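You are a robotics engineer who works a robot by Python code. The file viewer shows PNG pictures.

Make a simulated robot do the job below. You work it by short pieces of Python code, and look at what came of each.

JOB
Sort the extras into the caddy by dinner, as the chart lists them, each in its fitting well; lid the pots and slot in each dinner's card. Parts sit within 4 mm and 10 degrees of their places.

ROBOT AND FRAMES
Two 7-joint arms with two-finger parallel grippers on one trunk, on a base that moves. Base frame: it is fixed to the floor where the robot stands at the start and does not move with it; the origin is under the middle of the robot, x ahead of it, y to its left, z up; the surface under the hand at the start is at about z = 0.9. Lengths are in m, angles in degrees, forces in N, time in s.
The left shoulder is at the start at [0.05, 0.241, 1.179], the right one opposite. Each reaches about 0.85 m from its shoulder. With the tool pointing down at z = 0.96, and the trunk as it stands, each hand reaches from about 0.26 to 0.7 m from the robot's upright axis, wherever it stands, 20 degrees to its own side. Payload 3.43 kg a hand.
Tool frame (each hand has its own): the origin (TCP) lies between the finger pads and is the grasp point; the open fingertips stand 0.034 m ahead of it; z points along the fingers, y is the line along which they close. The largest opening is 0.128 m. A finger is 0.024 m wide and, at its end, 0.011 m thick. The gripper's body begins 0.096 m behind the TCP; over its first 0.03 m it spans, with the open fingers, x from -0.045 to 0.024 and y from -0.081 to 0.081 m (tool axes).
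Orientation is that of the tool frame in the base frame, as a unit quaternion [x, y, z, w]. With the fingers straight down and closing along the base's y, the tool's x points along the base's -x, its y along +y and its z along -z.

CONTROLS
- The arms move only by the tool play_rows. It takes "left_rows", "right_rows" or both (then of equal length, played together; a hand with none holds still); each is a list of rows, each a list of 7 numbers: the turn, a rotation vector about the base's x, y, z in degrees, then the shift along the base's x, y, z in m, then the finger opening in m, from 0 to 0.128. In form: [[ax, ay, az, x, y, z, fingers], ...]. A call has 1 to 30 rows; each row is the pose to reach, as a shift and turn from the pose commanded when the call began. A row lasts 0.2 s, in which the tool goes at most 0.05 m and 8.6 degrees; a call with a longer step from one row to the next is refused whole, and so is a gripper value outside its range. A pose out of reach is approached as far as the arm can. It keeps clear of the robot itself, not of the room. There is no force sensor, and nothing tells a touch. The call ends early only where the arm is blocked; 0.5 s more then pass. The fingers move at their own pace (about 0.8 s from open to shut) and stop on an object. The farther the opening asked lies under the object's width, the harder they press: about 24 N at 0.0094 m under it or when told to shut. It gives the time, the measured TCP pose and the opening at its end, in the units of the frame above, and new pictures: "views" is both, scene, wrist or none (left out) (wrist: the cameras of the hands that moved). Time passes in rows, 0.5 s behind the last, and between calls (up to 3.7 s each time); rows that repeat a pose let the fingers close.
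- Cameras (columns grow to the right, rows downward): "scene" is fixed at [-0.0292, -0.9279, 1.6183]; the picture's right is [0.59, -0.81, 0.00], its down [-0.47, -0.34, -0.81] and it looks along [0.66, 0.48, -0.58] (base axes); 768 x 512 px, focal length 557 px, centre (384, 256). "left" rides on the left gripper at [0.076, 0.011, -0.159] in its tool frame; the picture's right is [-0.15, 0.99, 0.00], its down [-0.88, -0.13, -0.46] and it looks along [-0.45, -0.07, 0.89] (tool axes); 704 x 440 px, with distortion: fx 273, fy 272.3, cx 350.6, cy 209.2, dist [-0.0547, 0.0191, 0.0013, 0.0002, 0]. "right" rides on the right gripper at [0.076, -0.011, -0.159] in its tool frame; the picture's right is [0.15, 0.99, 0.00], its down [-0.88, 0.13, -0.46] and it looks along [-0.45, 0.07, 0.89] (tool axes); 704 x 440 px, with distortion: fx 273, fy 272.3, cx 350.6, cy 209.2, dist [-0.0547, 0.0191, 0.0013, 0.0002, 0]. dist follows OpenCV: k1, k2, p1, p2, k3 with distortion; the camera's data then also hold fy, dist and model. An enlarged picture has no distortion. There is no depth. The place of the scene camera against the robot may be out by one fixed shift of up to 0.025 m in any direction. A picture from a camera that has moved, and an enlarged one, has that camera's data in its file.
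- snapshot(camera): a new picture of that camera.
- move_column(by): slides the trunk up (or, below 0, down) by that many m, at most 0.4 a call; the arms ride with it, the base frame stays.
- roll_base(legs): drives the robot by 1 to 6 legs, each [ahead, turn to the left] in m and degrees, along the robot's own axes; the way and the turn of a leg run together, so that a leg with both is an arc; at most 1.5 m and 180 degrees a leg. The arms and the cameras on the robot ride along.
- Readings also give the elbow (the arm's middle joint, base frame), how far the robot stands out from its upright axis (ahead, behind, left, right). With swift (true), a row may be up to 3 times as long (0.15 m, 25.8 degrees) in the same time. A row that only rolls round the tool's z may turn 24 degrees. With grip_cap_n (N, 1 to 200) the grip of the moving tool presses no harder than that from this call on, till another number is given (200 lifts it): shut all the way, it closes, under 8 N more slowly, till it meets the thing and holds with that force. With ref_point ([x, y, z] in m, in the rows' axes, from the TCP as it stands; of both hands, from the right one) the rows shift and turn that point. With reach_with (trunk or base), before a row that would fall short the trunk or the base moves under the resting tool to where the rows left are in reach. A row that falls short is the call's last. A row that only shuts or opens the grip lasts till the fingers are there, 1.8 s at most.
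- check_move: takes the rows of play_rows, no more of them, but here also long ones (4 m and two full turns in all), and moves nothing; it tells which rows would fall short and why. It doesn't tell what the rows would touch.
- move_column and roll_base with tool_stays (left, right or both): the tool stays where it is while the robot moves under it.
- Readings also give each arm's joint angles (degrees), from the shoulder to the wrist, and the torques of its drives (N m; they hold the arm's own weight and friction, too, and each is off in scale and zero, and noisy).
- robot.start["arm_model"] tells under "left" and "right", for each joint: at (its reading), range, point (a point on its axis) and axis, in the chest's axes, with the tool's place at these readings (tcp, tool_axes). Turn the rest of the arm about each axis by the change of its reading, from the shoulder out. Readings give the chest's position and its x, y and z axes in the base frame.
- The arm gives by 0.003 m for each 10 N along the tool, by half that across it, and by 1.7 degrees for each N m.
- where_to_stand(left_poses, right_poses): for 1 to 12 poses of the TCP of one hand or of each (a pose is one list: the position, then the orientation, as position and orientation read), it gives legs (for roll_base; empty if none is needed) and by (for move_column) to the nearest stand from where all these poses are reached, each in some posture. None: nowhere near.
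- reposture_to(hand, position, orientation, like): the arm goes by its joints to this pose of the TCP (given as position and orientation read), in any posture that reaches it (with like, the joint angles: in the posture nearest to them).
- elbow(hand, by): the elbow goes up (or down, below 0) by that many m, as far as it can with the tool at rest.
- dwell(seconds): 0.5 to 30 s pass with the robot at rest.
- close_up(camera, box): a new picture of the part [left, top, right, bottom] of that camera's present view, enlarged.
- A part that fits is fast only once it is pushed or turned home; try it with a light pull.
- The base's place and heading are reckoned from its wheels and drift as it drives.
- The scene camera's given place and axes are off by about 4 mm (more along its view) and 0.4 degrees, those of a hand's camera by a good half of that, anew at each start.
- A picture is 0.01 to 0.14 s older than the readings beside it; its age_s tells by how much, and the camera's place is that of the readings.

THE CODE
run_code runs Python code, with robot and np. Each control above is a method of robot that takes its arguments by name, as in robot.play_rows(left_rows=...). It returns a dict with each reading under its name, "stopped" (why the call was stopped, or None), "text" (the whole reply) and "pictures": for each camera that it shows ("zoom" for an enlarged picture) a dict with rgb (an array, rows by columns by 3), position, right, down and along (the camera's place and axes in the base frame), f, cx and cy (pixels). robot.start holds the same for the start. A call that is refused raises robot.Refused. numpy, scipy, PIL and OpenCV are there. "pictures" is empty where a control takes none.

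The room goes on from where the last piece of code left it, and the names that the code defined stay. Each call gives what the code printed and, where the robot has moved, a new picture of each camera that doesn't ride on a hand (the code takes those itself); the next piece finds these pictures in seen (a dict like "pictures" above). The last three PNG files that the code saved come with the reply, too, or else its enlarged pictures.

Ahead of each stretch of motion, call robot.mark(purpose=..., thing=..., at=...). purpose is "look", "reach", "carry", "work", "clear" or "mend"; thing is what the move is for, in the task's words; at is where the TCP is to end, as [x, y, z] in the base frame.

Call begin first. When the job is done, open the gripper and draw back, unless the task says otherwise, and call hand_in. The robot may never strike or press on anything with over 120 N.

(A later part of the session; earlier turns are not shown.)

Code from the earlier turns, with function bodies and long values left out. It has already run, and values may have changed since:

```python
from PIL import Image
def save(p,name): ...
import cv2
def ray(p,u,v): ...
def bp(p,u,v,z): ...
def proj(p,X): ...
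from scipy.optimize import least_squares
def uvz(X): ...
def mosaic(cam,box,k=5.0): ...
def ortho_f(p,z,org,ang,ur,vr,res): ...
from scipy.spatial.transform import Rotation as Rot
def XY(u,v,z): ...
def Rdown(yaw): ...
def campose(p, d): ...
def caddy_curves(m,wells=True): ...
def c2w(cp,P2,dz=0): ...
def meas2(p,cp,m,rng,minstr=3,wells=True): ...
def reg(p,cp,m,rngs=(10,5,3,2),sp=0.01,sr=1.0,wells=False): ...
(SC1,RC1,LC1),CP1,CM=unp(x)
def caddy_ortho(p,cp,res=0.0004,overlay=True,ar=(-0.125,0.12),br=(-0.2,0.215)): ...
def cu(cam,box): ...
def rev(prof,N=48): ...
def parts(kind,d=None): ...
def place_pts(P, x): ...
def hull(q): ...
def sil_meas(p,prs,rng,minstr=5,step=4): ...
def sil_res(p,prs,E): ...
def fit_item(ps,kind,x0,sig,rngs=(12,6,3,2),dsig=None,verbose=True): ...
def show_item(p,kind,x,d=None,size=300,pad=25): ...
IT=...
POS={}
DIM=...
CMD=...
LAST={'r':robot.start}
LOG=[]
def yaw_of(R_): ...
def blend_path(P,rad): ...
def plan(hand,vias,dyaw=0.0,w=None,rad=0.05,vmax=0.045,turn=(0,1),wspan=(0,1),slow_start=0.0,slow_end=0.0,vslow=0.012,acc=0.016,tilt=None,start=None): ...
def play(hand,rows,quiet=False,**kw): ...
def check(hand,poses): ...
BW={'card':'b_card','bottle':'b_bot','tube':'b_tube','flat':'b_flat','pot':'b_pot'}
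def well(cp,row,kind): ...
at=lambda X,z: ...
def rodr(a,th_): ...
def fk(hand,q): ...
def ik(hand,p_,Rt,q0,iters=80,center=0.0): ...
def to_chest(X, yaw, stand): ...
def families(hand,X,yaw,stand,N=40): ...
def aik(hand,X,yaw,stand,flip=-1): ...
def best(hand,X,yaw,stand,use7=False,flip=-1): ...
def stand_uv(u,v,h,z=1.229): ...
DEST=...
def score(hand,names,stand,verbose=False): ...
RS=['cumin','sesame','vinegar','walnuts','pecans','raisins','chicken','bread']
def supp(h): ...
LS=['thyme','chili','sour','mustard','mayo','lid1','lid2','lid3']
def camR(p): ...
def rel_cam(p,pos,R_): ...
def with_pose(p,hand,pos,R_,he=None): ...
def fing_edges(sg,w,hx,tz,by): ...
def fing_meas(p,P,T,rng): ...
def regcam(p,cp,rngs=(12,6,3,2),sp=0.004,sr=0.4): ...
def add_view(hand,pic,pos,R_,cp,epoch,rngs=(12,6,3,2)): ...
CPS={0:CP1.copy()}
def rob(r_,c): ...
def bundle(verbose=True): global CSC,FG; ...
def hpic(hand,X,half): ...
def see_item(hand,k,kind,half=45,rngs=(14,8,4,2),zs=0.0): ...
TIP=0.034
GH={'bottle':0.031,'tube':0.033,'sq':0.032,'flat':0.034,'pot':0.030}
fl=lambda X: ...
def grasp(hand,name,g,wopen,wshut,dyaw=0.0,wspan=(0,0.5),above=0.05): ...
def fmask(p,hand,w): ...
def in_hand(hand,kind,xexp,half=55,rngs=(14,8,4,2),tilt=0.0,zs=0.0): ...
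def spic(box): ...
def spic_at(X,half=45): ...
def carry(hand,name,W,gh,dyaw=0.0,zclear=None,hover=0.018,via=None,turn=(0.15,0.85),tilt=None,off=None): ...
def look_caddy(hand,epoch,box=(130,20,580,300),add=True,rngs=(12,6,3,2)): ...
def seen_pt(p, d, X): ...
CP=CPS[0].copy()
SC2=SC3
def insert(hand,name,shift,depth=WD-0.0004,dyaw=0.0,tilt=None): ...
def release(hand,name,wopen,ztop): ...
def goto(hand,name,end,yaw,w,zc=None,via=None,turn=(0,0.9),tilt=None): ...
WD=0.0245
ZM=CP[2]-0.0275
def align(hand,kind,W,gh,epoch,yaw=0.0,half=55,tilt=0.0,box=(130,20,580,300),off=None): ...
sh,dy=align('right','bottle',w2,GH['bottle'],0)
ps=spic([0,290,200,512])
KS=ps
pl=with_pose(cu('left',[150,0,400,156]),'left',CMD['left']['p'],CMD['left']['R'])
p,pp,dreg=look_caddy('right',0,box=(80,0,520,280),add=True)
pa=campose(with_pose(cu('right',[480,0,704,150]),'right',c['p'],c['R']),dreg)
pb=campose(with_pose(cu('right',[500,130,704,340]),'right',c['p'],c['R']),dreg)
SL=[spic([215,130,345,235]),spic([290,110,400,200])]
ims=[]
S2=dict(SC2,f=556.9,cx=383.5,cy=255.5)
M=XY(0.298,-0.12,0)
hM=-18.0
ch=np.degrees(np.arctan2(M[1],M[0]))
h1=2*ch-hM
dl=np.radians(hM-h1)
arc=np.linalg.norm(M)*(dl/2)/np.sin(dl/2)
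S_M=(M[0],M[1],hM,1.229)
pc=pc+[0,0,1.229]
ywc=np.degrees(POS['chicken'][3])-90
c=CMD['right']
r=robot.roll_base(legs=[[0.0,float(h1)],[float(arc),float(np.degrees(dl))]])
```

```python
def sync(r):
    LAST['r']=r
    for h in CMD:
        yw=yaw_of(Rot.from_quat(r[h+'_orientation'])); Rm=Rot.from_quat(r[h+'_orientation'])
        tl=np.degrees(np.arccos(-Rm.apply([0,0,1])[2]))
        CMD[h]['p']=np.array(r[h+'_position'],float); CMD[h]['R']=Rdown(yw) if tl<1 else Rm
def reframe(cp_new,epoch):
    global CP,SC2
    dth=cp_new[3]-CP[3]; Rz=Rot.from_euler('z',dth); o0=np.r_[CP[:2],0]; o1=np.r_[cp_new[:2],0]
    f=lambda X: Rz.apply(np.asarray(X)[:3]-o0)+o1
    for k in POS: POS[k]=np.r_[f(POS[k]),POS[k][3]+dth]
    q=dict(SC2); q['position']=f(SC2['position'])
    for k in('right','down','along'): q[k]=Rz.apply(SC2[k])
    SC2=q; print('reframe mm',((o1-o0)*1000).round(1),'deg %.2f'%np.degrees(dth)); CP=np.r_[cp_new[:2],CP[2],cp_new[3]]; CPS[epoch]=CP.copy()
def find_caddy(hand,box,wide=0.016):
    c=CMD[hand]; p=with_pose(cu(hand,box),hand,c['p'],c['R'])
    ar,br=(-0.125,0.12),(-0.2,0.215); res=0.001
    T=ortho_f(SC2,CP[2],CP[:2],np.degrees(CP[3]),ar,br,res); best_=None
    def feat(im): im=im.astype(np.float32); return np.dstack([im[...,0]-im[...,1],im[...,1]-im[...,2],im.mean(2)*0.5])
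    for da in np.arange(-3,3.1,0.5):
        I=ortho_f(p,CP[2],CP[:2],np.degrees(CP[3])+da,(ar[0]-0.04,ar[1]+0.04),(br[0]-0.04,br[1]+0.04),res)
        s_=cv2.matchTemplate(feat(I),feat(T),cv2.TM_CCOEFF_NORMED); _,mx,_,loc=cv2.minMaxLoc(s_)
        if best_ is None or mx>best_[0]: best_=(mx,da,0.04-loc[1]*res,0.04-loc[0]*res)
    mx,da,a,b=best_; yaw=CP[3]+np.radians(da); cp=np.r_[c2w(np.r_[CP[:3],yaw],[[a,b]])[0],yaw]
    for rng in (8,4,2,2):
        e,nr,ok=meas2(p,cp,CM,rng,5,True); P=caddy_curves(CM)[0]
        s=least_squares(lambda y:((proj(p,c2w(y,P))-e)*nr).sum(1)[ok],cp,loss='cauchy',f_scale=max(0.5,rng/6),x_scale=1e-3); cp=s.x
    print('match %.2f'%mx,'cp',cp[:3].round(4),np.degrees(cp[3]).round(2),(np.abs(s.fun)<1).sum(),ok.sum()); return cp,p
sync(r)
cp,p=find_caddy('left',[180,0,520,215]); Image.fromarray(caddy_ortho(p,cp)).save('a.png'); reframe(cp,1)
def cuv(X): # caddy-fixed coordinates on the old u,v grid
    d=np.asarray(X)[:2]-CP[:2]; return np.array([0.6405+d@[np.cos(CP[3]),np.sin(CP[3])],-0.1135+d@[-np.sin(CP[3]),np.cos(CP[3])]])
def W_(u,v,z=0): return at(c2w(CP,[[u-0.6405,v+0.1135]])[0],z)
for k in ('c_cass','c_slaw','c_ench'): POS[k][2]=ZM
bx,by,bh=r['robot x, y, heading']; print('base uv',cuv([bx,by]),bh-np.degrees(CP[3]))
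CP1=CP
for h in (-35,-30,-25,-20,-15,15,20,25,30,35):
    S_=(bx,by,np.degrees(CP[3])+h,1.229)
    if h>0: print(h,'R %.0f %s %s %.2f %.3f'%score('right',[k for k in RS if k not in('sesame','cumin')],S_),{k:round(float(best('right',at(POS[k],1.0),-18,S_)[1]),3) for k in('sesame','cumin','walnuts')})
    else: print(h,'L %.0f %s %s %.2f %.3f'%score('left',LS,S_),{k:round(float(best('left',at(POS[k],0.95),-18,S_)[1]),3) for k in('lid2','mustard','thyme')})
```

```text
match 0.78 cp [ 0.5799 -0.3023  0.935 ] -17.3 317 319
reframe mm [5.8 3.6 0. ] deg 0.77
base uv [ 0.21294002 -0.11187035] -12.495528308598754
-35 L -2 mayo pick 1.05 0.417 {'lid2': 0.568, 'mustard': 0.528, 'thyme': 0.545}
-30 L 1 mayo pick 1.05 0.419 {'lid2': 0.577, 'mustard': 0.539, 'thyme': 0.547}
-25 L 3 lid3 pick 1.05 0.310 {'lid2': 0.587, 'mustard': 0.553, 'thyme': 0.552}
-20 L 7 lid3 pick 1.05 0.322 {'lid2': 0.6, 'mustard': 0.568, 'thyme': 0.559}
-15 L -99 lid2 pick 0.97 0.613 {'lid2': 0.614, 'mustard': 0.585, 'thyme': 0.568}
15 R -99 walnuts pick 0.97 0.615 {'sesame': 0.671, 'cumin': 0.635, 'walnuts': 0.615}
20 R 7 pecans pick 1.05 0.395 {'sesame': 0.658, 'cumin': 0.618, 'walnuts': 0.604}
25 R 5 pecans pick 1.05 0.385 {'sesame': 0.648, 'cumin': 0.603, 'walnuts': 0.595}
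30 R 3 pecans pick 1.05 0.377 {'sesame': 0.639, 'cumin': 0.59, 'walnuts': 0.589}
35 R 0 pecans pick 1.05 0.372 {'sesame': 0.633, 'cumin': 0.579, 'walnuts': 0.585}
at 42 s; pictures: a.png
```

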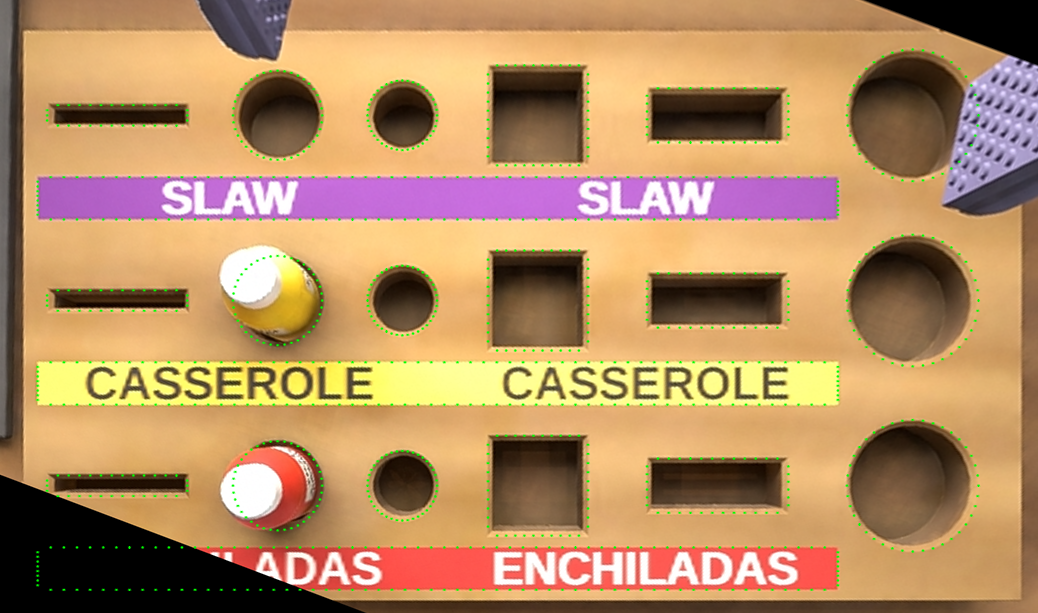

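```python
c=CMD['left']; LMm=mosaic('left',[185,0,510,215],5.0); LMm['cx']-=0.5;LMm['cy']-=0.5
pL=with_pose(LMm,'left',c['p'],c['R']); d,a,b=reg(pL,CP,CM,(8,4,2,2),sp=0.003,sr=0.3,wells=False); pLr=campose(pL,d); print(d[:3].round(4),np.degrees(d[3:]).round(2),a,b)
Image.fromarray(caddy_ortho(pLr,CP,0.00015,ar=(-0.105,0.03),br=(-0.185,0.03))).save('a.png')
Image.fromarray(caddy_ortho(pLr,CP,0.00015,ar=(-0.035,0.1),br=(0.03,0.21))).save('b.png')
```

```text
[ 0.0009  0.0009 -0.0003] [-0.11  0.1   0.01] 368 368
at 42 s; pictures: a.png, b.png
```

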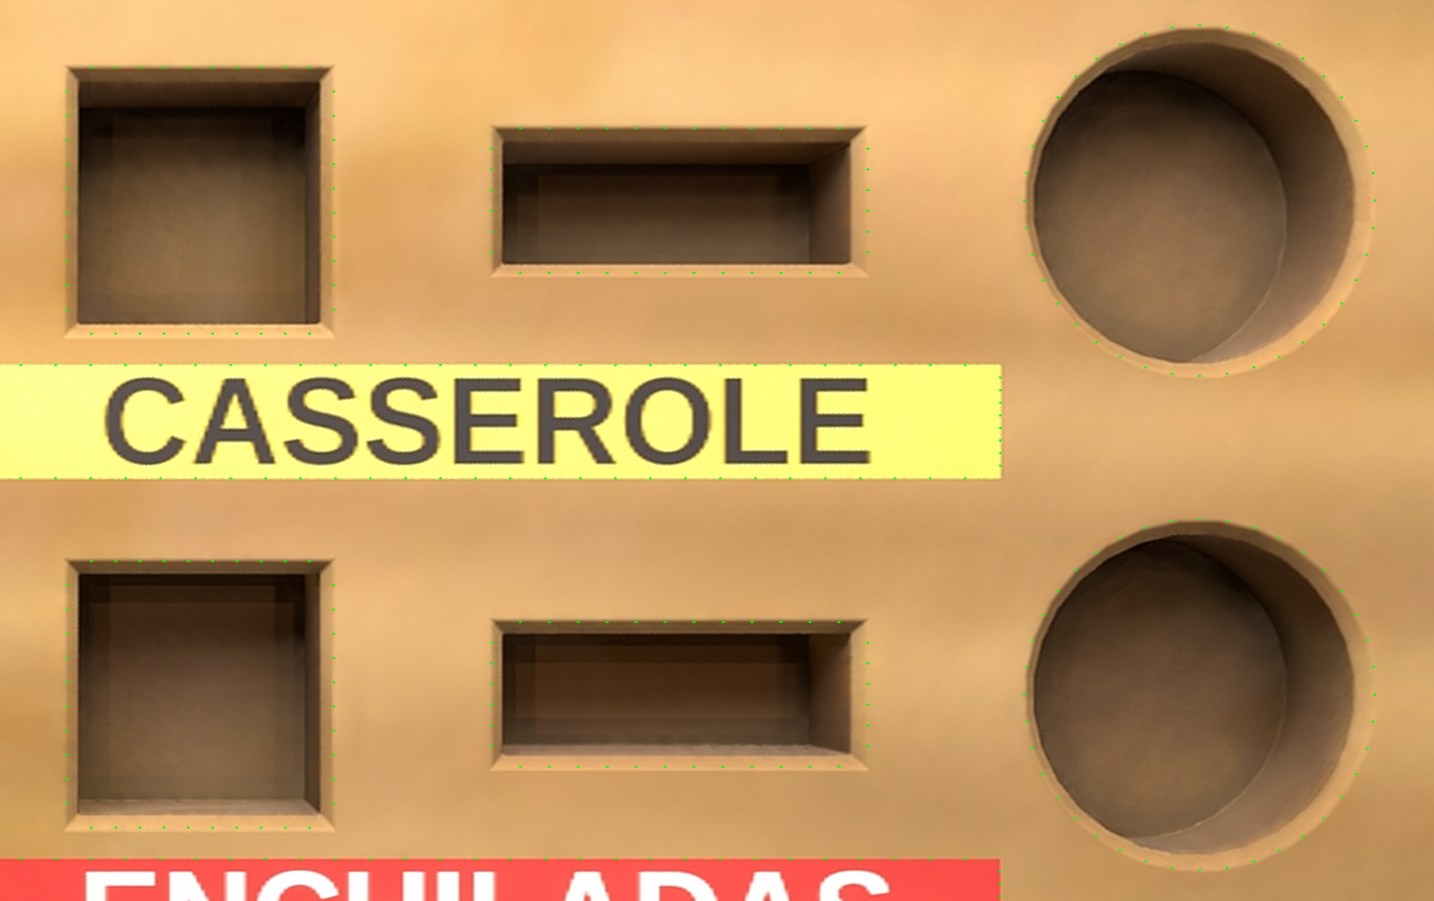

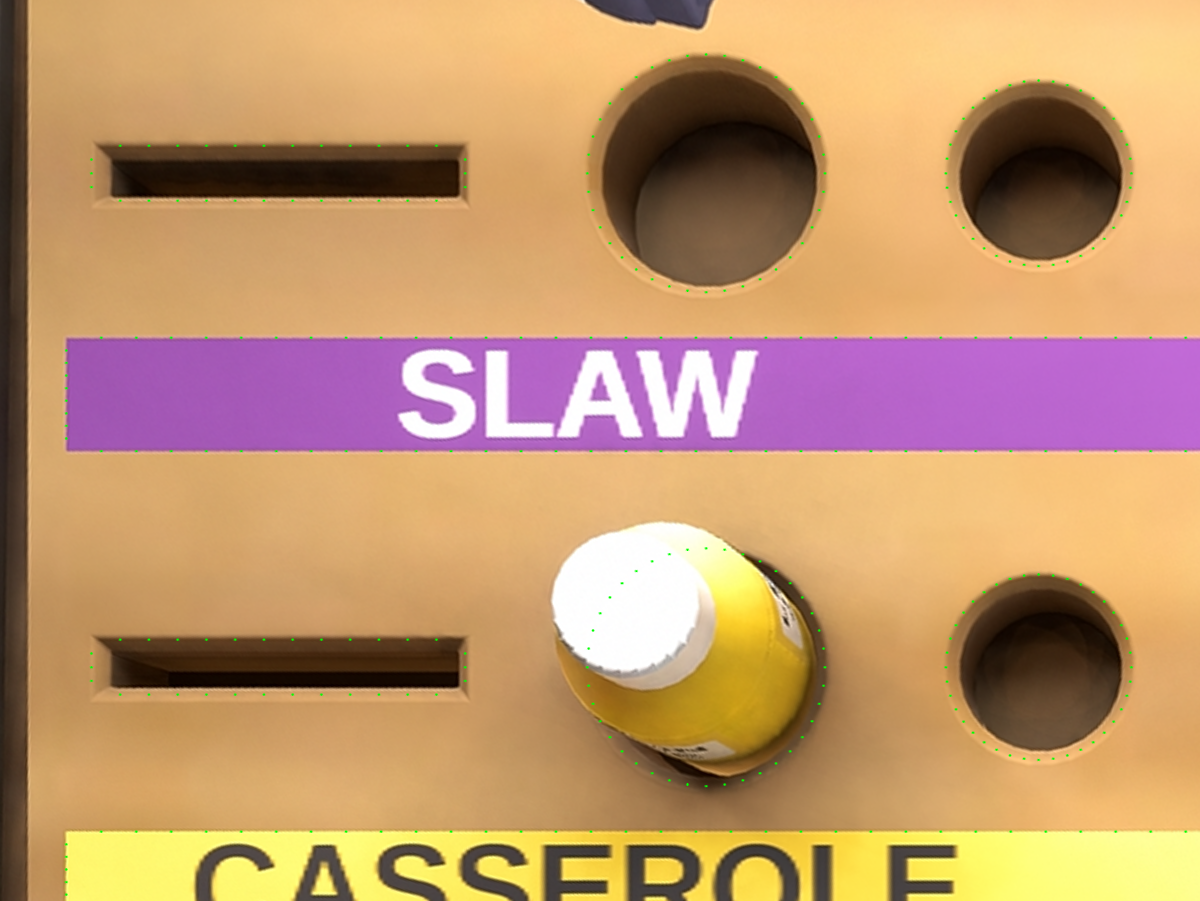

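```python
def well(cp,row,kind): return c2w(cp,[[{'ench':-1,'cass':0,'slaw':1}[row]*CM['pitch']-0.0004,CM[BW[kind]] if kind in BW else 0.0]])[0]
KIND={k:IT[k][0] for k in IT}; KIND.update(c_cass='card',c_slaw='card',c_ench='card')
NAME={'hot':'hot sauce','lemon':'lemon juice','chicken':'chicken stock','bread':'bread crumbs','sour':'sour cream','c_cass':'casserole card','c_slaw':'slaw card','c_ench':'enchiladas card'}
nm=lambda k: NAME.get(k,k)
DONE=[]
def seat(k):
    POS[k]=np.r_[well(CP,*DEST[k])-[0,0,WD],CP[3]+np.pi/2]; DONE.append(k)
seat('hot');seat('lemon')
for k,v in (('c_cass',0.378),('c_slaw',0.288),('c_ench',0.198)): POS[k]=np.r_[W_(0.992,v,0.912),CP[3]+np.pi/2]
def sdf_box(P,c,half,Rm=None):
    q=P-c
    if Rm is not None: q=q@Rm
    d=np.abs(q)-half; return np.linalg.norm(np.maximum(d,0),axis=1)+np.minimum(d.max(1),0)
def sdf_item(P,k):
    x=POS[k]; kind=KIND[k]; r_,h,c_=DIM[kind]
    if kind in('sq','flat','card'): return sdf_box(P,x[:3]+[0,0,h/2],np.array([r_/2,c_/2,h/2]),Rot.from_euler('z',x[3]).as_matrix())
    d=np.c_[np.linalg.norm(P[:,:2]-x[:2],axis=1)-r_,np.abs(P[:,2]-x[2]-h/2)-h/2]; return np.linalg.norm(np.maximum(d,0),axis=1)+np.minimum(d.max(1),0)
def fixed_sdf(P):
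    Rz=Rot.from_euler('z',CP[3]); Rc=Rot.from_euler('z',CP[3]-np.radians(2.1)); o={}
    o['chart']=sdf_box(P,W_(0.932,-0.117,1.03),np.array([0.004,0.216,0.153]),(Rc*Rot.from_euler('y',31.5,degrees=True)).as_matrix())
    o['postR']=sdf_box(P,W_(1.085,-0.50,1.3),np.array([0.05,0.06,0.5]),Rz.as_matrix())
    o['postL']=sdf_box(P,W_(1.115,0.45,1.3),np.array([0.05,0.08,0.5]),Rz.as_matrix())
    o['window']=sdf_box(P,W_(1.19,0,1.3),np.array([0.1,1,0.5]),Rc.as_matrix())
    o['caddy']=sdf_box(P,W_(0.634,-0.107,CP[2]-0.016),np.array([0.114,0.2,0.016]),Rz.as_matrix())
    return o
def cloud(lo,hi,st=0.005):
    g=[np.linspace(a,b,max(2,int(np.ceil((b-a)/st))+1)) for a,b in zip(lo,hi)]; G=np.stack(np.meshgrid(*g,indexing='ij'),-1); m=np.ones(G.shape[:3],bool); m[1:-1,1:-1,1:-1]=False; return G[m]
FING=np.vstack([cloud((-0.0125,0,0.0),(0.0125,0.011,0.034)),cloud((-0.0125,0,-0.05),(0.0125,0.018,0.0),0.007)])
BODY=np.vstack([cloud((-0.03,-0.072,-0.15),(0.026,0.072,-0.09),0.012),cloud((-0.047,-0.03,-0.15),(-0.03,0.03,-0.096),0.012),cloud((0.055,-0.035,-0.2),(0.105,0.035,-0.135),0.012),cloud((-0.045,-0.045,-0.29),(0.045,0.045,-0.15),0.02)])
def clearance(hand,rows,skip=(),held=None,nocaddy=False):
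    c=CMD[hand]; A=np.vstack([[0,0,0,0,0,0,c['w']],rows]); ts=np.arange(0,len(A)-1+1e-6,0.25); A=np.stack([np.interp(ts,np.arange(len(A)),A[:,j]) for j in range(7)],1)
    Hh=None; wmin=0
    if held: Hh=c['R'].inv().apply(place_pts(cloud((-DIM[KIND[held]][0]/2,-DIM[KIND[held]][2]/2,0),(DIM[KIND[held]][0]/2,DIM[KIND[held]][2]/2,0.02)) if KIND[held] in('sq','flat','card') else rev([(DIM[KIND[held]][0],z) for z in(0,0.005,0.01)],20),np.r_[POS[held][:4]])-c['p']); wmin=LAST['r'][hand+'_width']
    Ps=[];
    for a in A:
        w=max(a[6],wmin); F=FING+[0,w/2,0]; pts_=np.vstack([F,F*[1,-1,1],BODY]+([Hh] if held else []))
        Ps.append((Rot.from_rotvec(a[:3],degrees=True)*c['R']).apply(pts_)+c['p']+a[3:6])
    P=np.vstack(Ps); res_={k:v.min() for k,v in fixed_sdf(P).items()}; low=P[P[:,2]<1.03]
    if nocaddy: res_.pop('caddy')
    if len(low):
        for k in POS:
            if k not in skip and k!=held: res_[k]=sdf_item(low,k).min()
    return sorted([(round(float(v)*1000),k) for k,v in res_.items()])[:3]
def zneed(a,b,skip,rad=0.062):
    z=CP[2]+0.015; a=np.asarray(a)[:2];b=np.asarray(b)[:2]
    for k in POS:
        if k in skip: continue
        q=POS[k][:2]; s_=np.clip((q-a)@(b-a)/max((b-a)@(b-a),1e-9),0,1)
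        if np.linalg.norm(a+s_*(b-a)-q)<rad: z=max(z,POS[k][2]+DIM[KIND[k]][1])
    return z
def dry(hand,rows):
    r=robot.check_move(**{hand+'_rows':rows}); return r['text']
ywl=yaw_of(CMD['left']['R']); print(ywl)
for k in ('sour','mayo','mustard'):
    W=well(CP,*DEST[k]); print(k,end=': ')
    check('left',[(at(POS[k],1.02),ywl),(at(POS[k],0.971),ywl),(at(POS[k],1.05),ywl),(at((POS[k][:3]+W)/2,1.067),ywl),(at(W,1.05),ywl),(at(W,0.974),ywl)])
```

```text
-29.65631656719251
sour: every row is in reach
mayo: every row is in reach
mustard: every row is in reach
at 42 s; pictures: scene
```

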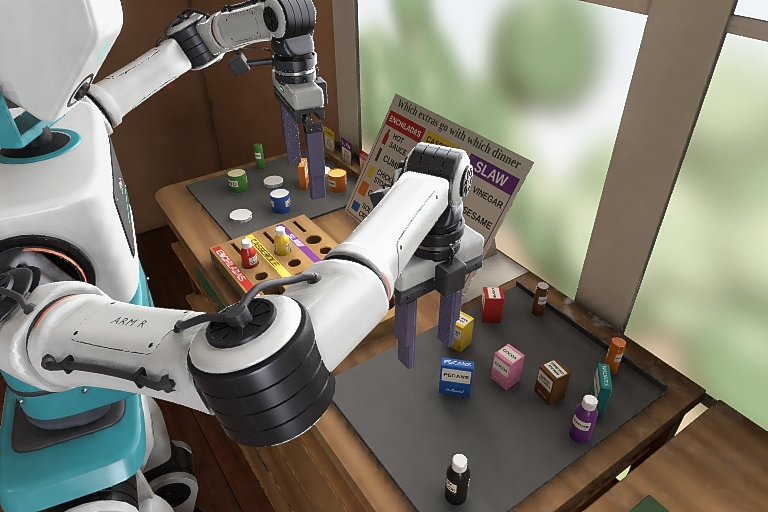

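```python
WID={'bottle':0.030,'tube':0.022,'sq':0.034,'flat':0.016,'pot':0.046,'lid':0.051,'card':0.003}
def safe_play(hand,rows,skip=(),held=None,mincl=3,nocaddy=False,**kw):
    cl=clearance(hand,rows,skip,held,nocaddy); txt=dry(hand,rows)
    if cl[0][0]<mincl or 'every row' not in txt: print('NOT PLAYED',cl,txt); raise RuntimeError('check')
    print('  clearance',cl); return play(hand,rows,**kw)
def wrap(a): return (a+180)%360-180
def approach(hand,k,yaw,extra=0.024,via=None,tilt=None,hover=0.022,rad=0.08,turn=(0,0.9),end=None):
    c=CMD[hand]; kind=KIND[k]; top=POS[k][2]+DIM[kind][1]
    if end is None: end=at(POS[k],top+hover+TIP)
    zc=zneed(c['p'],end,[k],0.075)+0.014+TIP; vs=list(via) if via is not None else []
    if via is None:
        if zc>c['p'][2]+0.004: vs.append(at(c['p']+(end-c['p'])*0.08,zc+0.004))
        if zc>end[2]+0.004: vs.append(at(end+(c['p']-end)*0.12,zc+0.004))
    robot.mark(purpose='reach',thing=nm(k),at=fl(end))
    return safe_play(hand,plan(hand,vs+[end],wrap(yaw-yaw_of(c['R'])),w=WID[kind]+extra,rad=rad,turn=turn,wspan=(0.05,0.6),tilt=tilt))
r=approach('left','sour',ywl,via=[at(POS['sour'],1.06)],hover=0.025)
p=hpic('left',POS['sour'][:3]+[0,0,0.025],55); save(p,'a.png'); Image.fromarray(show_item(p,'pot',POS['sour'],size=700)).save('b.png')
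```

```text
clearance [(28, 'sour'), (59, 'caddy'), (66, 'chili')]
left rows 11 t=44.7 stopped=None cmd=[ 0.7566 -0.0492  1.0118] yaw=-29.7  read-cmd mm=[0.5 1.1 0.7] deg=[ 0.    0.   -0.25] w=0.0705 q=[93, 71, -91, 99, 92, -92, 28] elbow=[0.58 0.2  1.24]
at 45 s; pictures: scene, a.png, b.png
```

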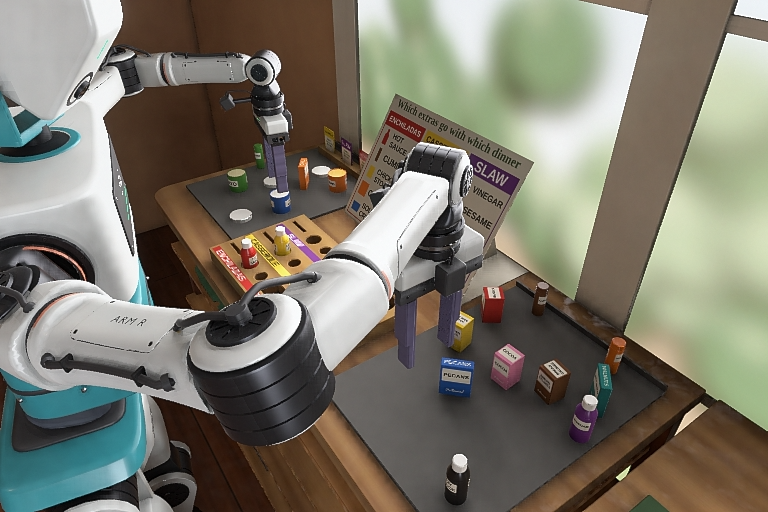

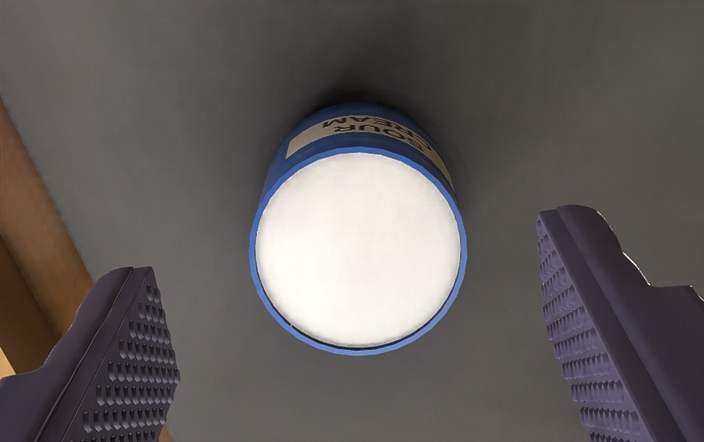

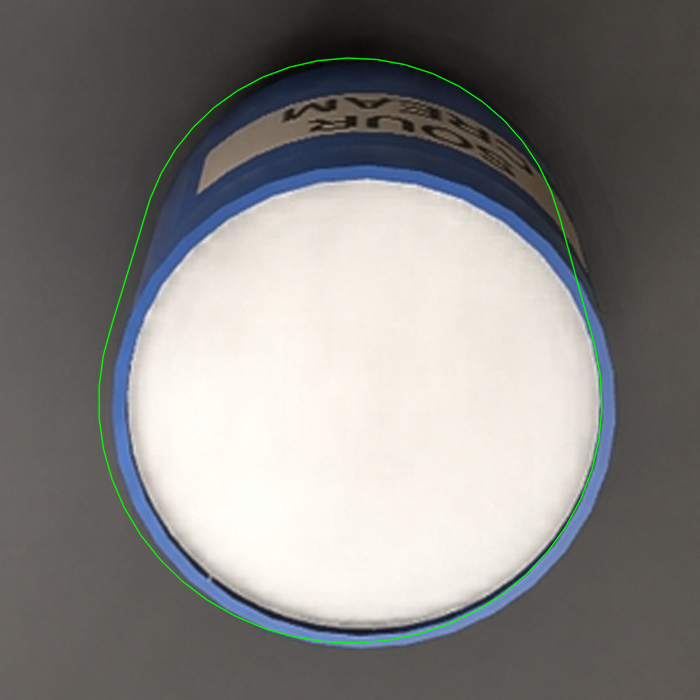

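```python
POT=[0.0217,0.0025]
def pot_in(p,x,pr):
    h=DIM['pot'][1]; return [place_pts(rev([(pr[0],z)],72),x) for z in (h,h-pr[1])]
def fit_pot(p,x0,sig,rngs=(14,8,4,2),freeP=False):
    x0=np.array(x0,float); sg=np.r_[sig,[0.0005,0.001] if freeP else [0,0]]; nx=len(x0); fr=sg>0; f0=np.r_[x0,POT]; y=np.zeros(fr.sum())
    def mk(y): f=f0.copy(); f[fr]+=y*sg[fr]; return f
    def sd(f,e): return np.max([(e@eq[:,:2].T+eq[:,2]).max(1) for eq in [hull(proj(p,P))[1] for P in pot_in(p,f[:nx],f[nx:])]],axis=0)
    for rng in rngs:
        f=mk(y); e=sil_meas(p,[pot_in(p,f[:nx],[f[nx],f[nx+1]/2])[1]],max(rng,3.5),8)[0]
        eo=sil_meas(p,[place_pts(P,f[:nx]) for P in parts('pot')],2,4) if rng<=4 else None
        def F(y):
            f=mk(y); r_=sd(f,e)
            if eo is not None: r_=np.r_[r_,sil_res(p,[place_pts(P,f[:nx]) for P in parts('pot')],eo)]
            return np.r_[rob(r_,max(0.6,rng/5)),y]
        y=least_squares(F,y,max_nfev=30).x
    f=mk(y); r_=sd(f,e); return f[:nx],f[nx:],(int((np.abs(r_)<1).sum()),len(r_))
_fit_item=fit_item
def fit_item(ps,kind,x0,sig,rngs=(12,6,3,2),dsig=None):
    if kind=='pot' and len(ps)==1 and dsig is None and ps[0]['position'][2]<1.45: return fit_pot(ps[0],x0,sig,rngs)
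    return _fit_item(ps,kind,x0,sig,rngs,dsig)
x,pr,st_=fit_pot(p,POS['sour'],[0.004,0.004,0,0],freeP=True); print(x-POS['sour'],pr,st_)
x2,dd,st2=_fit_item([p],'pot',x,[0.002,0.002,0,0],(3,2),dsig=[0.0005,0.001,0]); print(x2-POS['sour'],dd,st2)
POT=list(pr); Image.fromarray(show_item(p,'pot',x,size=500)).save('b.png')
assert st_[0]>100 and np.linalg.norm(x-x2)<0.0008
def grasp(hand,k,g,dyaw=0.0,wshut=None,above=0.03):
    kind=KIND[k]; c=CMD[hand]; robot.mark(purpose='reach',thing=nm(k),at=fl(g)); drop=c['p'][2]-g[2]
    zmid=c['p'][2]-min(0.016,drop*0.5)
    rows=plan(hand,[at(g,zmid),g],dyaw,rad=0.008,vmax=0.025,turn=(0,max(0.2,(c['p'][2]-zmid)/drop)),slow_end=0.008)
    print('  clearance',clearance(hand,rows,[k]),'own',clearance(hand,rows,[j for j in POS if j!=k],nocaddy=True)[:1])
    assert clearance(hand,rows,[k])[0][0]>=2
    rows.append(rows[-1][:6]+[max(WID[kind]-0.012,0.0) if wshut is None else wshut]); r=play(hand,rows)
    assert abs(r[hand+'_width']-WID[kind]+0.0016)<0.003, 'grip width'
    return r
def carry(hand,k,W,dyaw=0.0,hover=0.016,via=None,turn=(0.12,0.88),tilt=None,zc=None,ztop=None,rad=0.03,vmax=0.045):
    c=CMD[hand]; off=c['p']-POS[k][:3]; off2=Rot.from_euler('z',dyaw,degrees=True).apply(off)
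    if tilt is not None: off2=Rot.from_rotvec(tilt,degrees=True).apply(off2)
    ztop=CP[2] if ztop is None else ztop
    end=at(W,ztop+hover)+off2; chain=[POS[k][:3]]+list(via or [])+[W]
    if zc is None: zc=max(zneed(a,b,[k]) for a,b in zip(chain[:-1],chain[1:]))+0.014
    zc=max(zc+off[2],end[2]+0.012)
    robot.mark(purpose='carry',thing=nm(k),at=fl(end-[0,0,hover+WD]))
    vs=[at(c['p'],zc)]+[at(np.asarray(v)+off2,zc) for v in (via or [])]+[at(end,zc),end]
    r=safe_play(hand,plan(hand,vs,dyaw,rad=[rad]+[0.08]*len(via or [])+[rad],turn=turn,slow_start=0.006,tilt=tilt,vmax=vmax),held=k,mincl=1)
    POS[k]=np.r_[end-off2,POS[k][3]+np.radians(dyaw)]; return r
def align(hand,k,W,epoch,half=58,tilt=0.0,box=(130,10,580,290),zs=0.0007):
    kind=KIND[k]; p,pp,d=look_caddy(hand,epoch,box=box); Wv=seen_pt(p,d,W)
    xh,im,ph=in_hand(hand,kind,POS[k][:4],half=half,zs=zs,tilt=tilt); sh=Wv-xh[:3]
    dy=np.degrees(CP[3]-d[5]-xh[3]); dy=(dy+45)%90-45
    print('well seen-model mm',((Wv-W)*1000).round(1),'item seen-model',((xh[:3]-POS[k][:3])*1000).round(1),'needed shift mm',(sh*1000).round(1),'yaw %.1f'%dy if kind in('sq','flat','card') else '')
    a=((W-CP[:3])@[np.cos(CP[3]),np.sin(CP[3]),0]); b=((W-CP[:3])@[-np.sin(CP[3]),np.cos(CP[3]),0])
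    o=caddy_ortho(pp,CP,0.0004,ar=(a-0.1,a+0.1004),br=(b-0.13,b+0.13))[:500]
    Image.fromarray(np.hstack([im,o])).save('a.png'); return sh,dy
POS['sour']=x; r=grasp('left','sour',at(x,ZM+GH['pot']+TIP))
W=well(CP,*DEST['sour']); r=carry('left','sour',W)
sh,dy=align('left','sour',W,1)
```

```text
[0.00117008 0.00067305 0.         0.        ] [0.02185172 0.00204828] (156, 159)
[0.00139949 0.00049664 0.         0.        ] [0.02307289 0.04518338 0.        ] (149, 174)
  clearance [(41, 'caddy'), (62, 'chili'), (68, 'lid3')] own [(12, 'sour')]
left rows 4 t=46.6 stopped=None cmd=[ 0.7578 -0.0486  0.9708] yaw=-29.7  read-cmd mm=[0.3 1.6 1.9] deg=[ 0.    0.   -0.25] w=0.0448 q=[89, 71, -93, 99, 89, -86, 28] elbow=[0.58 0.2  1.23]
  clearance [(14, 'lemon'), (16, 'caddy'), (50, 'lid3')]
left rows 17 t=50.4 stopped=None cmd=[ 0.4642 -0.4233  1.0143] yaw=-29.7  read-cmd mm=[ 1.4  1.5 -1.2] deg=[ 0.    0.   -0.14] w=0.0448 q=[97, 2, -93, 93, 97, -87, 90] elbow=[ 0.6  -0.15  1.26]
caddy view: cam corr mm [ 1.2  0.6 -1.8] deg [ 0.14 -0.03 -0.14] inliers 220 249
in hand: base in tool mm [-1.1  0.  63.3] dyaw 0.0 tilt [0. 0.] (91, 131)
well seen-model mm [-1.2 -1.   1.9] item seen-model [ 1.  -0.5  0.7] needed shift mm [ -2.2  -0.5 -14.8]
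at 50 s; pictures: scene, b.png, a.png
```

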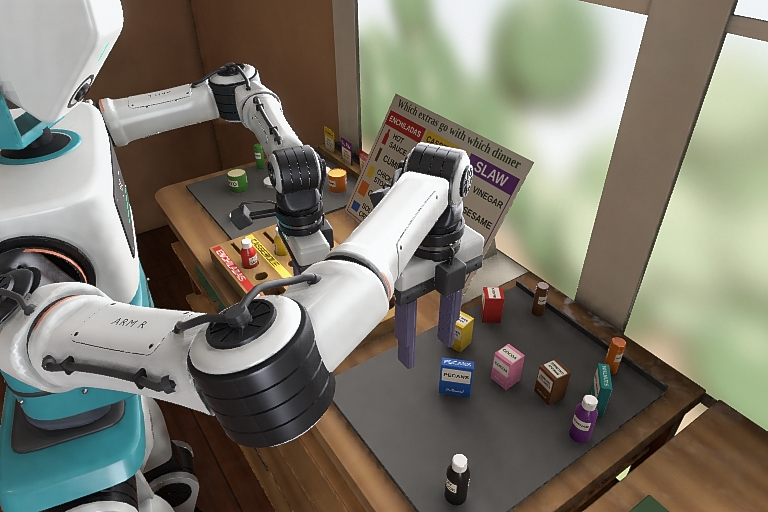

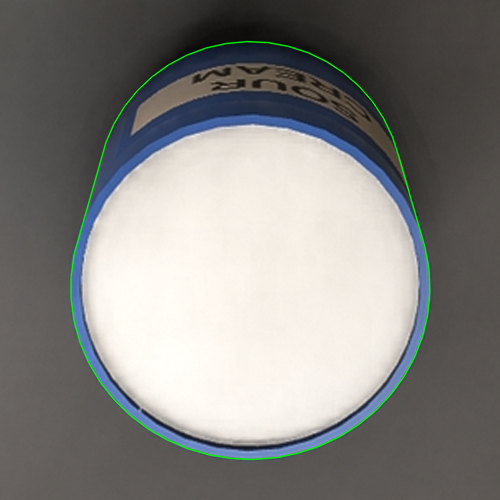

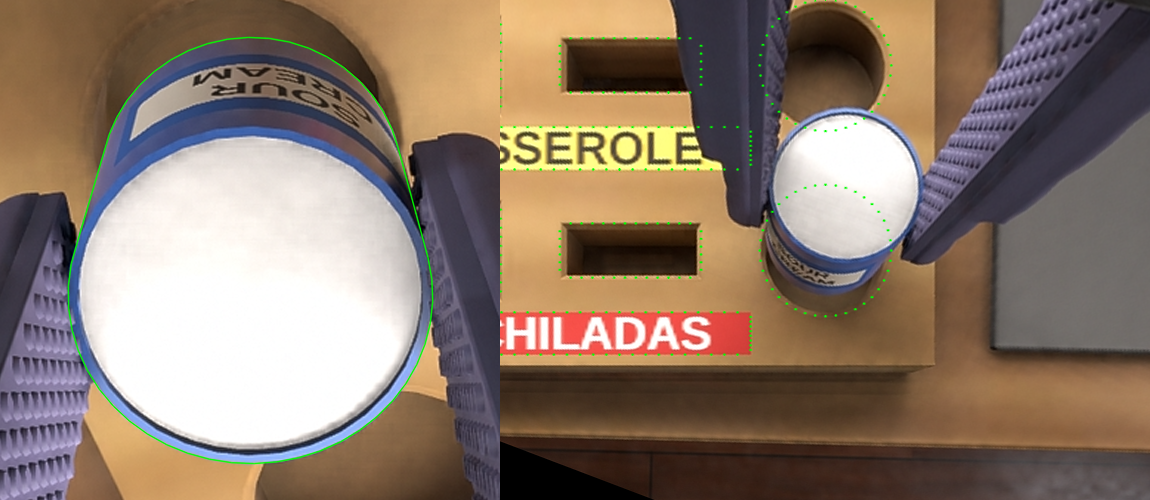

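```python
def put(hand,k,sh,dyaw=0.0,extra=0.016,rise=None,depth=None):
    kind=KIND[k]; assert np.linalg.norm(sh[:2])<0.006
    z0_=LOG[-1][3][2]; r=insert(hand,nm(k),sh,depth=(WD-0.0003) if depth is None else depth,dyaw=dyaw)
    assert LOG[-1][3][2]-z0_<0.0055 and abs(r[hand+'_width']-WID[kind]+0.0016)<0.003,'not seated?'
    p=hpic(hand,well(CP,*DEST[k])+[0,0,0.015],60); seat(k); im1=show_item(p,kind,POS[k],size=400)
    r=release(hand,nm(k),WID[kind]+extra,(POS[k][2]+DIM[kind][1]) if rise is None else rise)
    p=hpic(hand,well(CP,*DEST[k])+[0,0,0.015],60); Image.fromarray(np.hstack([im1,show_item(p,kind,POS[k],size=400)])).save('p.png')
def fetch(hand,k,yaw,yaw_place,epoch,via=None,cvia=None,extra=0.024,hover=0.022,**kw):
    kind=KIND[k]; approach(hand,k,yaw,extra=extra,via=via,hover=hover)
    x,im,p=see_item(hand,k,kind,55); Image.fromarray(im).save('b.png')
    assert np.linalg.norm((x-POS[k])[:2])<0.005 and SEEN[0]>0.55*SEEN[1] and SEEN[0]>50,'item not where expected'
    dy=np.degrees(x[3]-POS[k][3]) if kind in('sq','flat') else 0.0
    POS[k]=x; grasp(hand,k,at(x,ZM+GH[kind]+TIP),dy)
    W=well(CP,*DEST[k]); carry(hand,k,W,wrap(yaw_place-yaw_of(CMD[hand]['R'])),via=cvia,**kw)
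    return align(hand,k,W,epoch)
def see_item(hand,k,kind,half=45,rngs=(14,8,4,2),zs=0.0):
    global SEEN
    x0=POS[k].copy(); p=hpic(hand,x0[:3]+[0,0,DIM[kind][1]/2],half); p['mask']=fmask(p,hand,LAST['r'][hand+'_width'])
    x,_,st_=fit_item([p],kind,x0,[0.004,0.004,zs,0.06 if kind in('sq','flat','card') else 0],rngs); SEEN=st_
    print(k,'seen',x[:3].round(4),'yaw %.1f'%np.degrees(x[3]),'diff mm',((x-x0)[:3]*1000).round(1),'%.1f'%np.degrees(x[3]-x0[3]),st_)
    return x,show_item(p,kind,x,size=440),p
DIM['pot'][1]=0.0455
put('left','sour',sh)
sh,dy=fetch('left','mayo',ywl,ywl,1,hover=0.025)
```

```text
left rows 5 t=52.0 stopped=None cmd=[ 0.462  -0.4238  0.9753] yaw=-29.7  read-cmd mm=[1.2 1.5 0.1] deg=[ 0.    0.   -0.25] w=0.0448 q=[94, 2, -97, 93, 94, -83, 91] elbow=[ 0.6  -0.16  1.25]
left rows 4 t=53.6 stopped=None cmd=[ 0.462  -0.4238  1.0033] yaw=-29.7  read-cmd mm=[1.8 0.6 0.1] deg=[ 0.    0.   -0.25] w=0.0619 q=[96, 2, -94, 93, 96, -86, 91] elbow=[ 0.6  -0.15  1.26]
  clearance [(15, 'sour'), (18, 'lemon'), (28, 'mayo')]
left rows 17 t=57.4 stopped=None cmd=[0.7658 0.1134 1.0113] yaw=-29.7  read-cmd mm=[0.5 1.1 0.9] deg=[ 0.08 -0.14 -0.25] w=0.0707 q=[94, 90, -90, 94, 90, -93, 4] elbow=[0.51 0.27 1.23]
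mayo seen [0.7683 0.1139 0.9068] yaw 0.8 diff mm [2.5 0.5 0. ] 0.0 (132, 159)
  clearance [(57, 'lid1'), (71, 'thyme'), (74, 'lid3')] own [(12, 'mayo')]
left rows 4 t=59.1 stopped=None cmd=[0.7683 0.1139 0.9708] yaw=-29.7  read-cmd mm=[-1.3 -0.1  1.1] deg=[ 0.3  -0.2  -0.25] w=0.0446 q=[89, 90, -93, 94, 90, -86, 4] elbow=[0.51 0.27 1.23]
  clearance [(16, 'caddy'), (29, 'lemon'), (38, 'lid1')]
left rows 18 t=63.2 stopped=None cmd=[ 0.6057 -0.4674  1.0143] yaw=-29.7  read-cmd mm=[ 1.9  1.1 -1.5] deg=[ 0.3  -0.2  -0.25] w=0.0446 q=[94, 0, -94, 61, 96, -89, 61] elbow=[ 0.59 -0.16  1.25]
caddy view: cam corr mm [ 1.   1.3 -1. ] deg [ 0.03 -0.03 -0.24] inliers 94 97
in hand: base in tool mm [-0.1  0.  64.3] dyaw 0.0 tilt [0. 0.] (117, 129)
well seen-model mm [-0.9 -1.2  1. ] item seen-model [ 0.1 -0.  -0.3] needed shift mm [ -1.1  -1.2 -14.7]
at 63 s; pictures: scene, p.png, b.png, a.png
```

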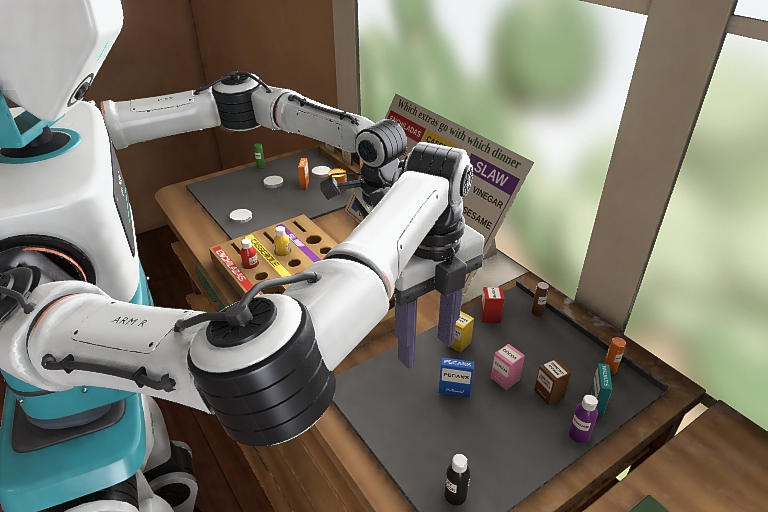

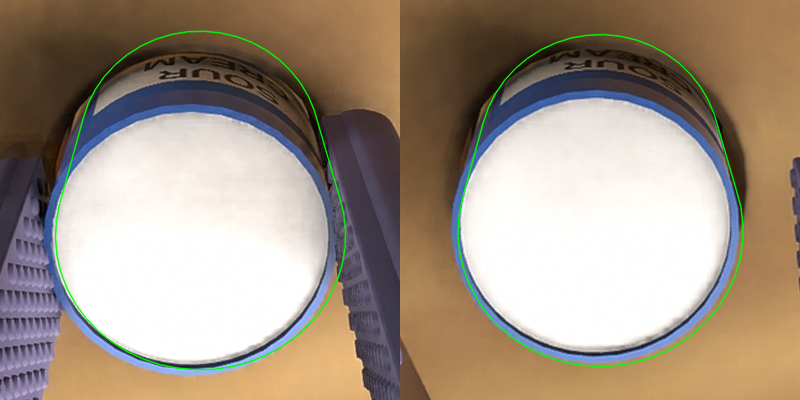

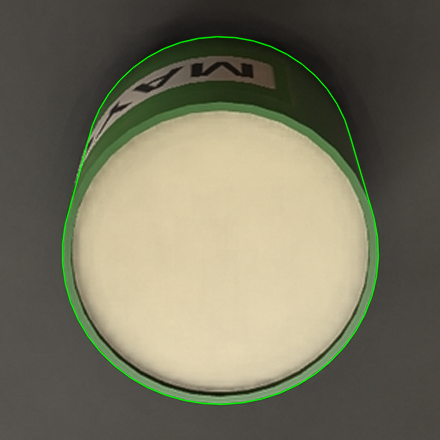

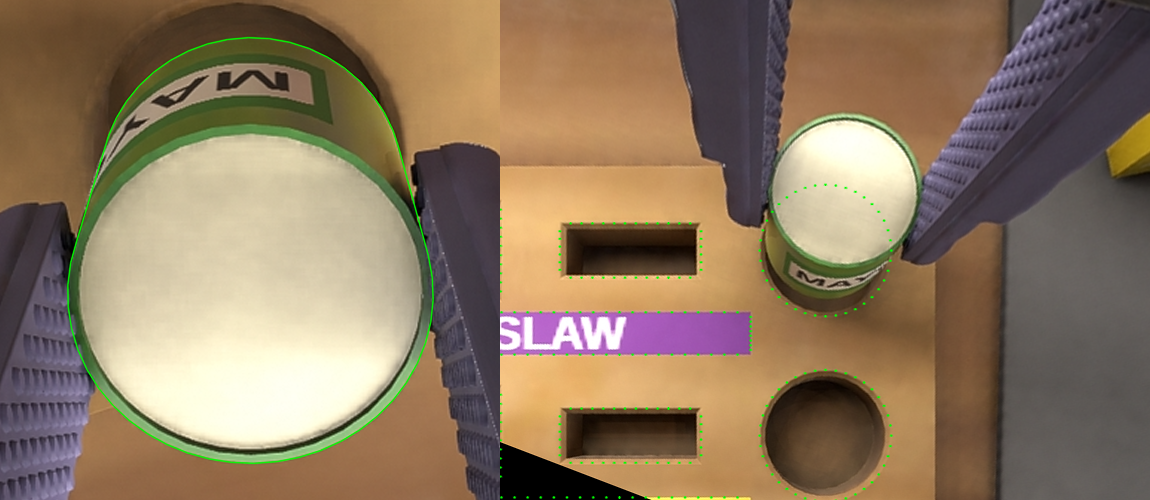

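```python
put('left','mayo',sh)
sh,dy=fetch('left','mustard',ywl,ywl,1,hover=0.025)
```

```text
left rows 5 t=64.5 stopped=None cmd=[ 0.6046 -0.4685  0.9754] yaw=-29.7  read-cmd mm=[1.2 1.  1.1] deg=[ 0.3  -0.2  -0.25] w=0.0446 q=[91, -1, -95, 61, 93, -86, 62] elbow=[ 0.59 -0.17  1.23]
left rows 4 t=66.2 stopped=None cmd=[ 0.6046 -0.4685  1.0033] yaw=-29.7  read-cmd mm=[1.  0.4 0.3] deg=[ 0.3  -0.2  -0.25] w=0.0615 q=[93, -1, -93, 61, 94, -89, 61] elbow=[ 0.59 -0.17  1.25]
  clearance [(14, 'chart'), (14, 'mayo'), (24, 'mustard')]
left rows 14 t=69.5 stopped=None cmd=[ 0.9194 -0.089   1.0113] yaw=-29.7  read-cmd mm=[-0.9  0.2 -0.1] deg=[ 0.03  0.11 -0.14] w=0.0696 q=[92, 39, -92, 37, 91, -91, -2] elbow=[0.65 0.03 1.24]
mustard seen [ 0.9183 -0.0912  0.9068] yaw 0.8 diff mm [-1.1 -2.3  0. ] 0.0 (38, 115)
Traceback (most recent call last):
  File "code48", line 3, in <module>
    sh,dy=fetch('left','mustard',ywl,ywl,1,hover=0.025)
          ~~~~~^^^^^^^^^^^^^^^^^^^^^^^^^^^^^^^^^^^^^^^^
  File "code47", line 12, in fetch
    assert np.linalg.norm((x-POS[k])[:2])<0.005 and SEEN[0]>0.55*SEEN[1] and SEEN[0]>50,'item not where expected'
           ^^^^^^^^^^^^^^^^^^^^^^^^^^^^^^^^^^^^^^^^^^^^^^^^^^^^^^^^^^^^^^^^^^^^^^^^^^^^
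AssertionError: item not where expected
at 69 s; pictures: scene, p.png, b.png
```

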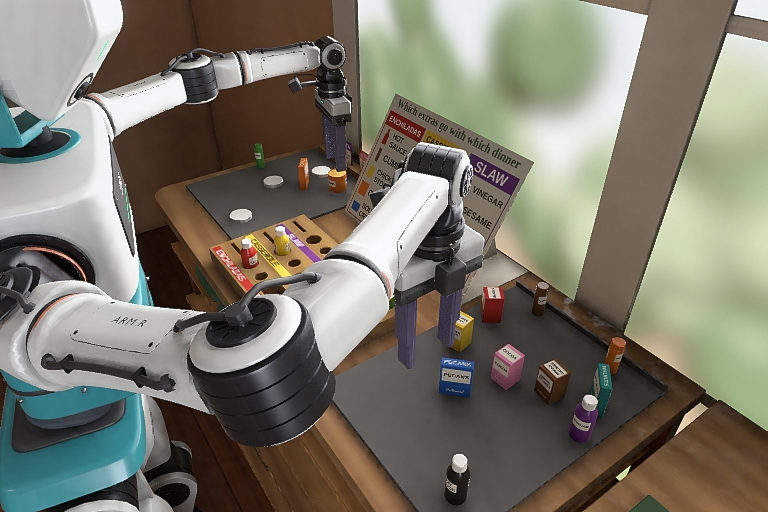

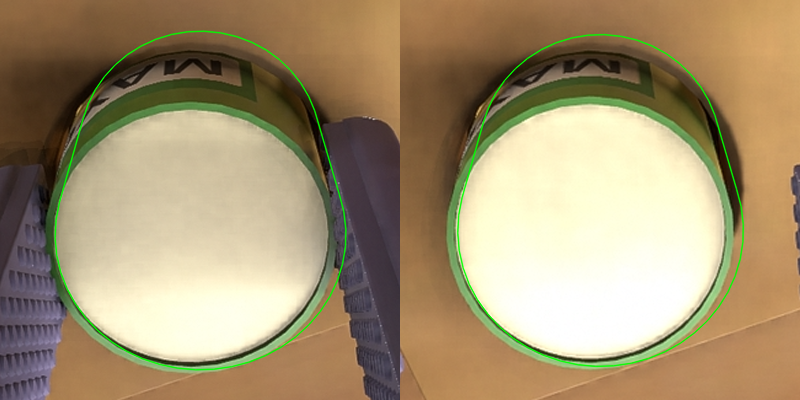

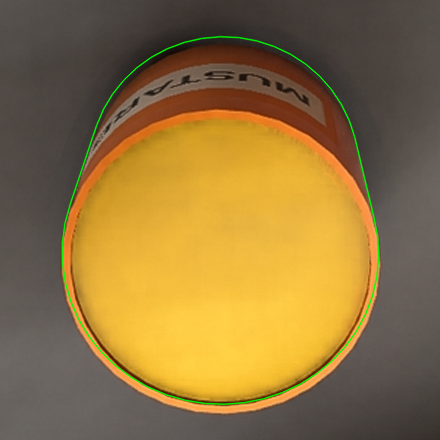

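```python
def fit_item(ps,kind,x0,sig,rngs=(12,6,3,2),dsig=None):
    if kind=='pot' and len(ps)==1 and dsig is None and ps[0]['position'][2]<1.45:
        cands=[]
        for o in [(0,0)]+[(0.0016*np.cos(a),0.0016*np.sin(a)) for a in np.arange(6)*np.pi/3]:
            xs=np.array(x0,float); xs[:2]+=o; x,pr,st_=fit_pot(ps[0],xs,sig,(5,3,2))
            prs=[place_pts(P,x) for P in parts('pot')]; ro=sil_res(ps[0],prs,sil_meas(ps[0],prs,2,4))
            cands.append((st_[0]+(np.abs(ro)<1).sum(),x,pr,(st_[0]+int((np.abs(ro)<1).sum()),st_[1]+len(ro))))
        b=max(cands,key=lambda c_:c_[0]); return b[1],b[2],b[3]
    return _fit_item(ps,kind,x0,sig,rngs,dsig)
k='mustard'; x,im,p=see_item('left',k,'pot',55); Image.fromarray(im).save('b.png')
x2,_,st2=_fit_item([p],'pot',x,[0.002,0.002,0,0],(4,2)); print((x2-x)*1000,st2)
assert SEEN[0]>150 and np.linalg.norm(x2-x)<0.0006
POS[k]=x; grasp('left',k,at(x,ZM+GH['pot']+TIP))
W=well(CP,*DEST[k]); carry('left',k,W,via=[W_(0.76,0.03)])
sh,dy=align('left',k,W,1)
```

```text
mustard seen [ 0.9184 -0.0911  0.9068] yaw 0.8 diff mm [-1.  -2.2  0. ] 0.0 (109, 235)
[ 0.10932338 -0.18912774  0.          0.        ] (80, 123)
Traceback (most recent call last):
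  File "code49", line 13, in <module>
    assert SEEN[0]>150 and np.linalg.norm(x2-x)<0.0006
           ^^^^^^^^^^^^^^^^^^^^^^^^^^^^^^^^^^^^^^^^^^^
AssertionError
at 69 s; pictures: b.png
```

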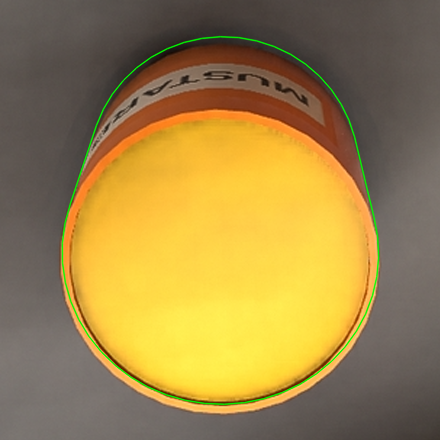

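```python
def chroma_pic(p,cap=30):
    q=dict(p); im=cv2.GaussianBlur(p['rgb'].astype(np.float32),(0,0),0.8); ch=im.max(2)-im.min(2); bg=np.median(ch)
    q['_sm1']=cv2.GaussianBlur(np.clip(ch-bg-3,0,cap)*(100/cap),(0,0),1.0); return q
xc,_,stc=_fit_item([chroma_pic(p)],'pot',x,[0.004,0.004,0,0],(14,8,4,2)); x2,_,st2=_fit_item([p],'pot',xc,[0.002,0.002,0,0],(2,2)); x3,_,st3=fit_pot(p,x2,[0.002,0.002,0,0],(3,2))
print((xc-x)*1000,stc,(x2-x)*1000,st2,(x3-x)*1000,st3); Image.fromarray(show_item(p,'pot',x2,size=440)).save('b.png')
assert st2[0]>100 and np.linalg.norm(x2-xc)<0.0006
x=x2; POS[k]=x; grasp('left',k,at(x,ZM+GH['pot']+TIP))
W=well(CP,*DEST[k]); carry('left',k,W,via=[W_(0.76,0.03)])
sh,dy=align('left',k,W,1)
```

```text
[ 0.88302522 -0.60331189  0.          0.        ] (75, 93) [ 1.15398217 -0.98775342  0.          0.        ] (130, 184) [ 0.99741055 -1.04766882  0.          0.        ] (32, 127)
  clearance [(34, 'chart'), (35, 'lid2'), (49, 'chili')] own [(12, 'mustard')]
left rows 4 t=71.1 stopped=None cmd=[ 0.9195 -0.0921  0.9708] yaw=-29.7  read-cmd mm=[-1.2  0.6  2.5] deg=[ 0.14  0.08 -0.14] w=0.0445 q=[88, 38, -93, 36, 93, -87, -2] elbow=[0.65 0.03 1.22]
  clearance [(16, 'caddy'), (24, 'mayo'), (27, 'chart')]
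left rows 16 t=74.8 stopped=None cmd=[ 0.535  -0.4453  1.0143] yaw=-29.7  read-cmd mm=[-1.3 -0.9  0. ] deg=[0.14 0.08 0.  ] w=0.0445 q=[95, 3, -93, 80, 96, -88, 77] elbow=[ 0.6  -0.15  1.26]
caddy view: cam corr mm [ 0.  -0.8 -0.4] deg [ 0.19  0.04 -0.12] inliers 172 189
in hand: base in tool mm [ 1.3  0.2 60. ] dyaw 0.0 tilt [0. 0.] (186, 204)
well seen-model mm [0.2 0.2 0.6] item seen-model [-1.   0.8  4. ] needed shift mm [  1.2  -0.6 -19.3]
at 75 s; pictures: scene, b.png, a.png
```

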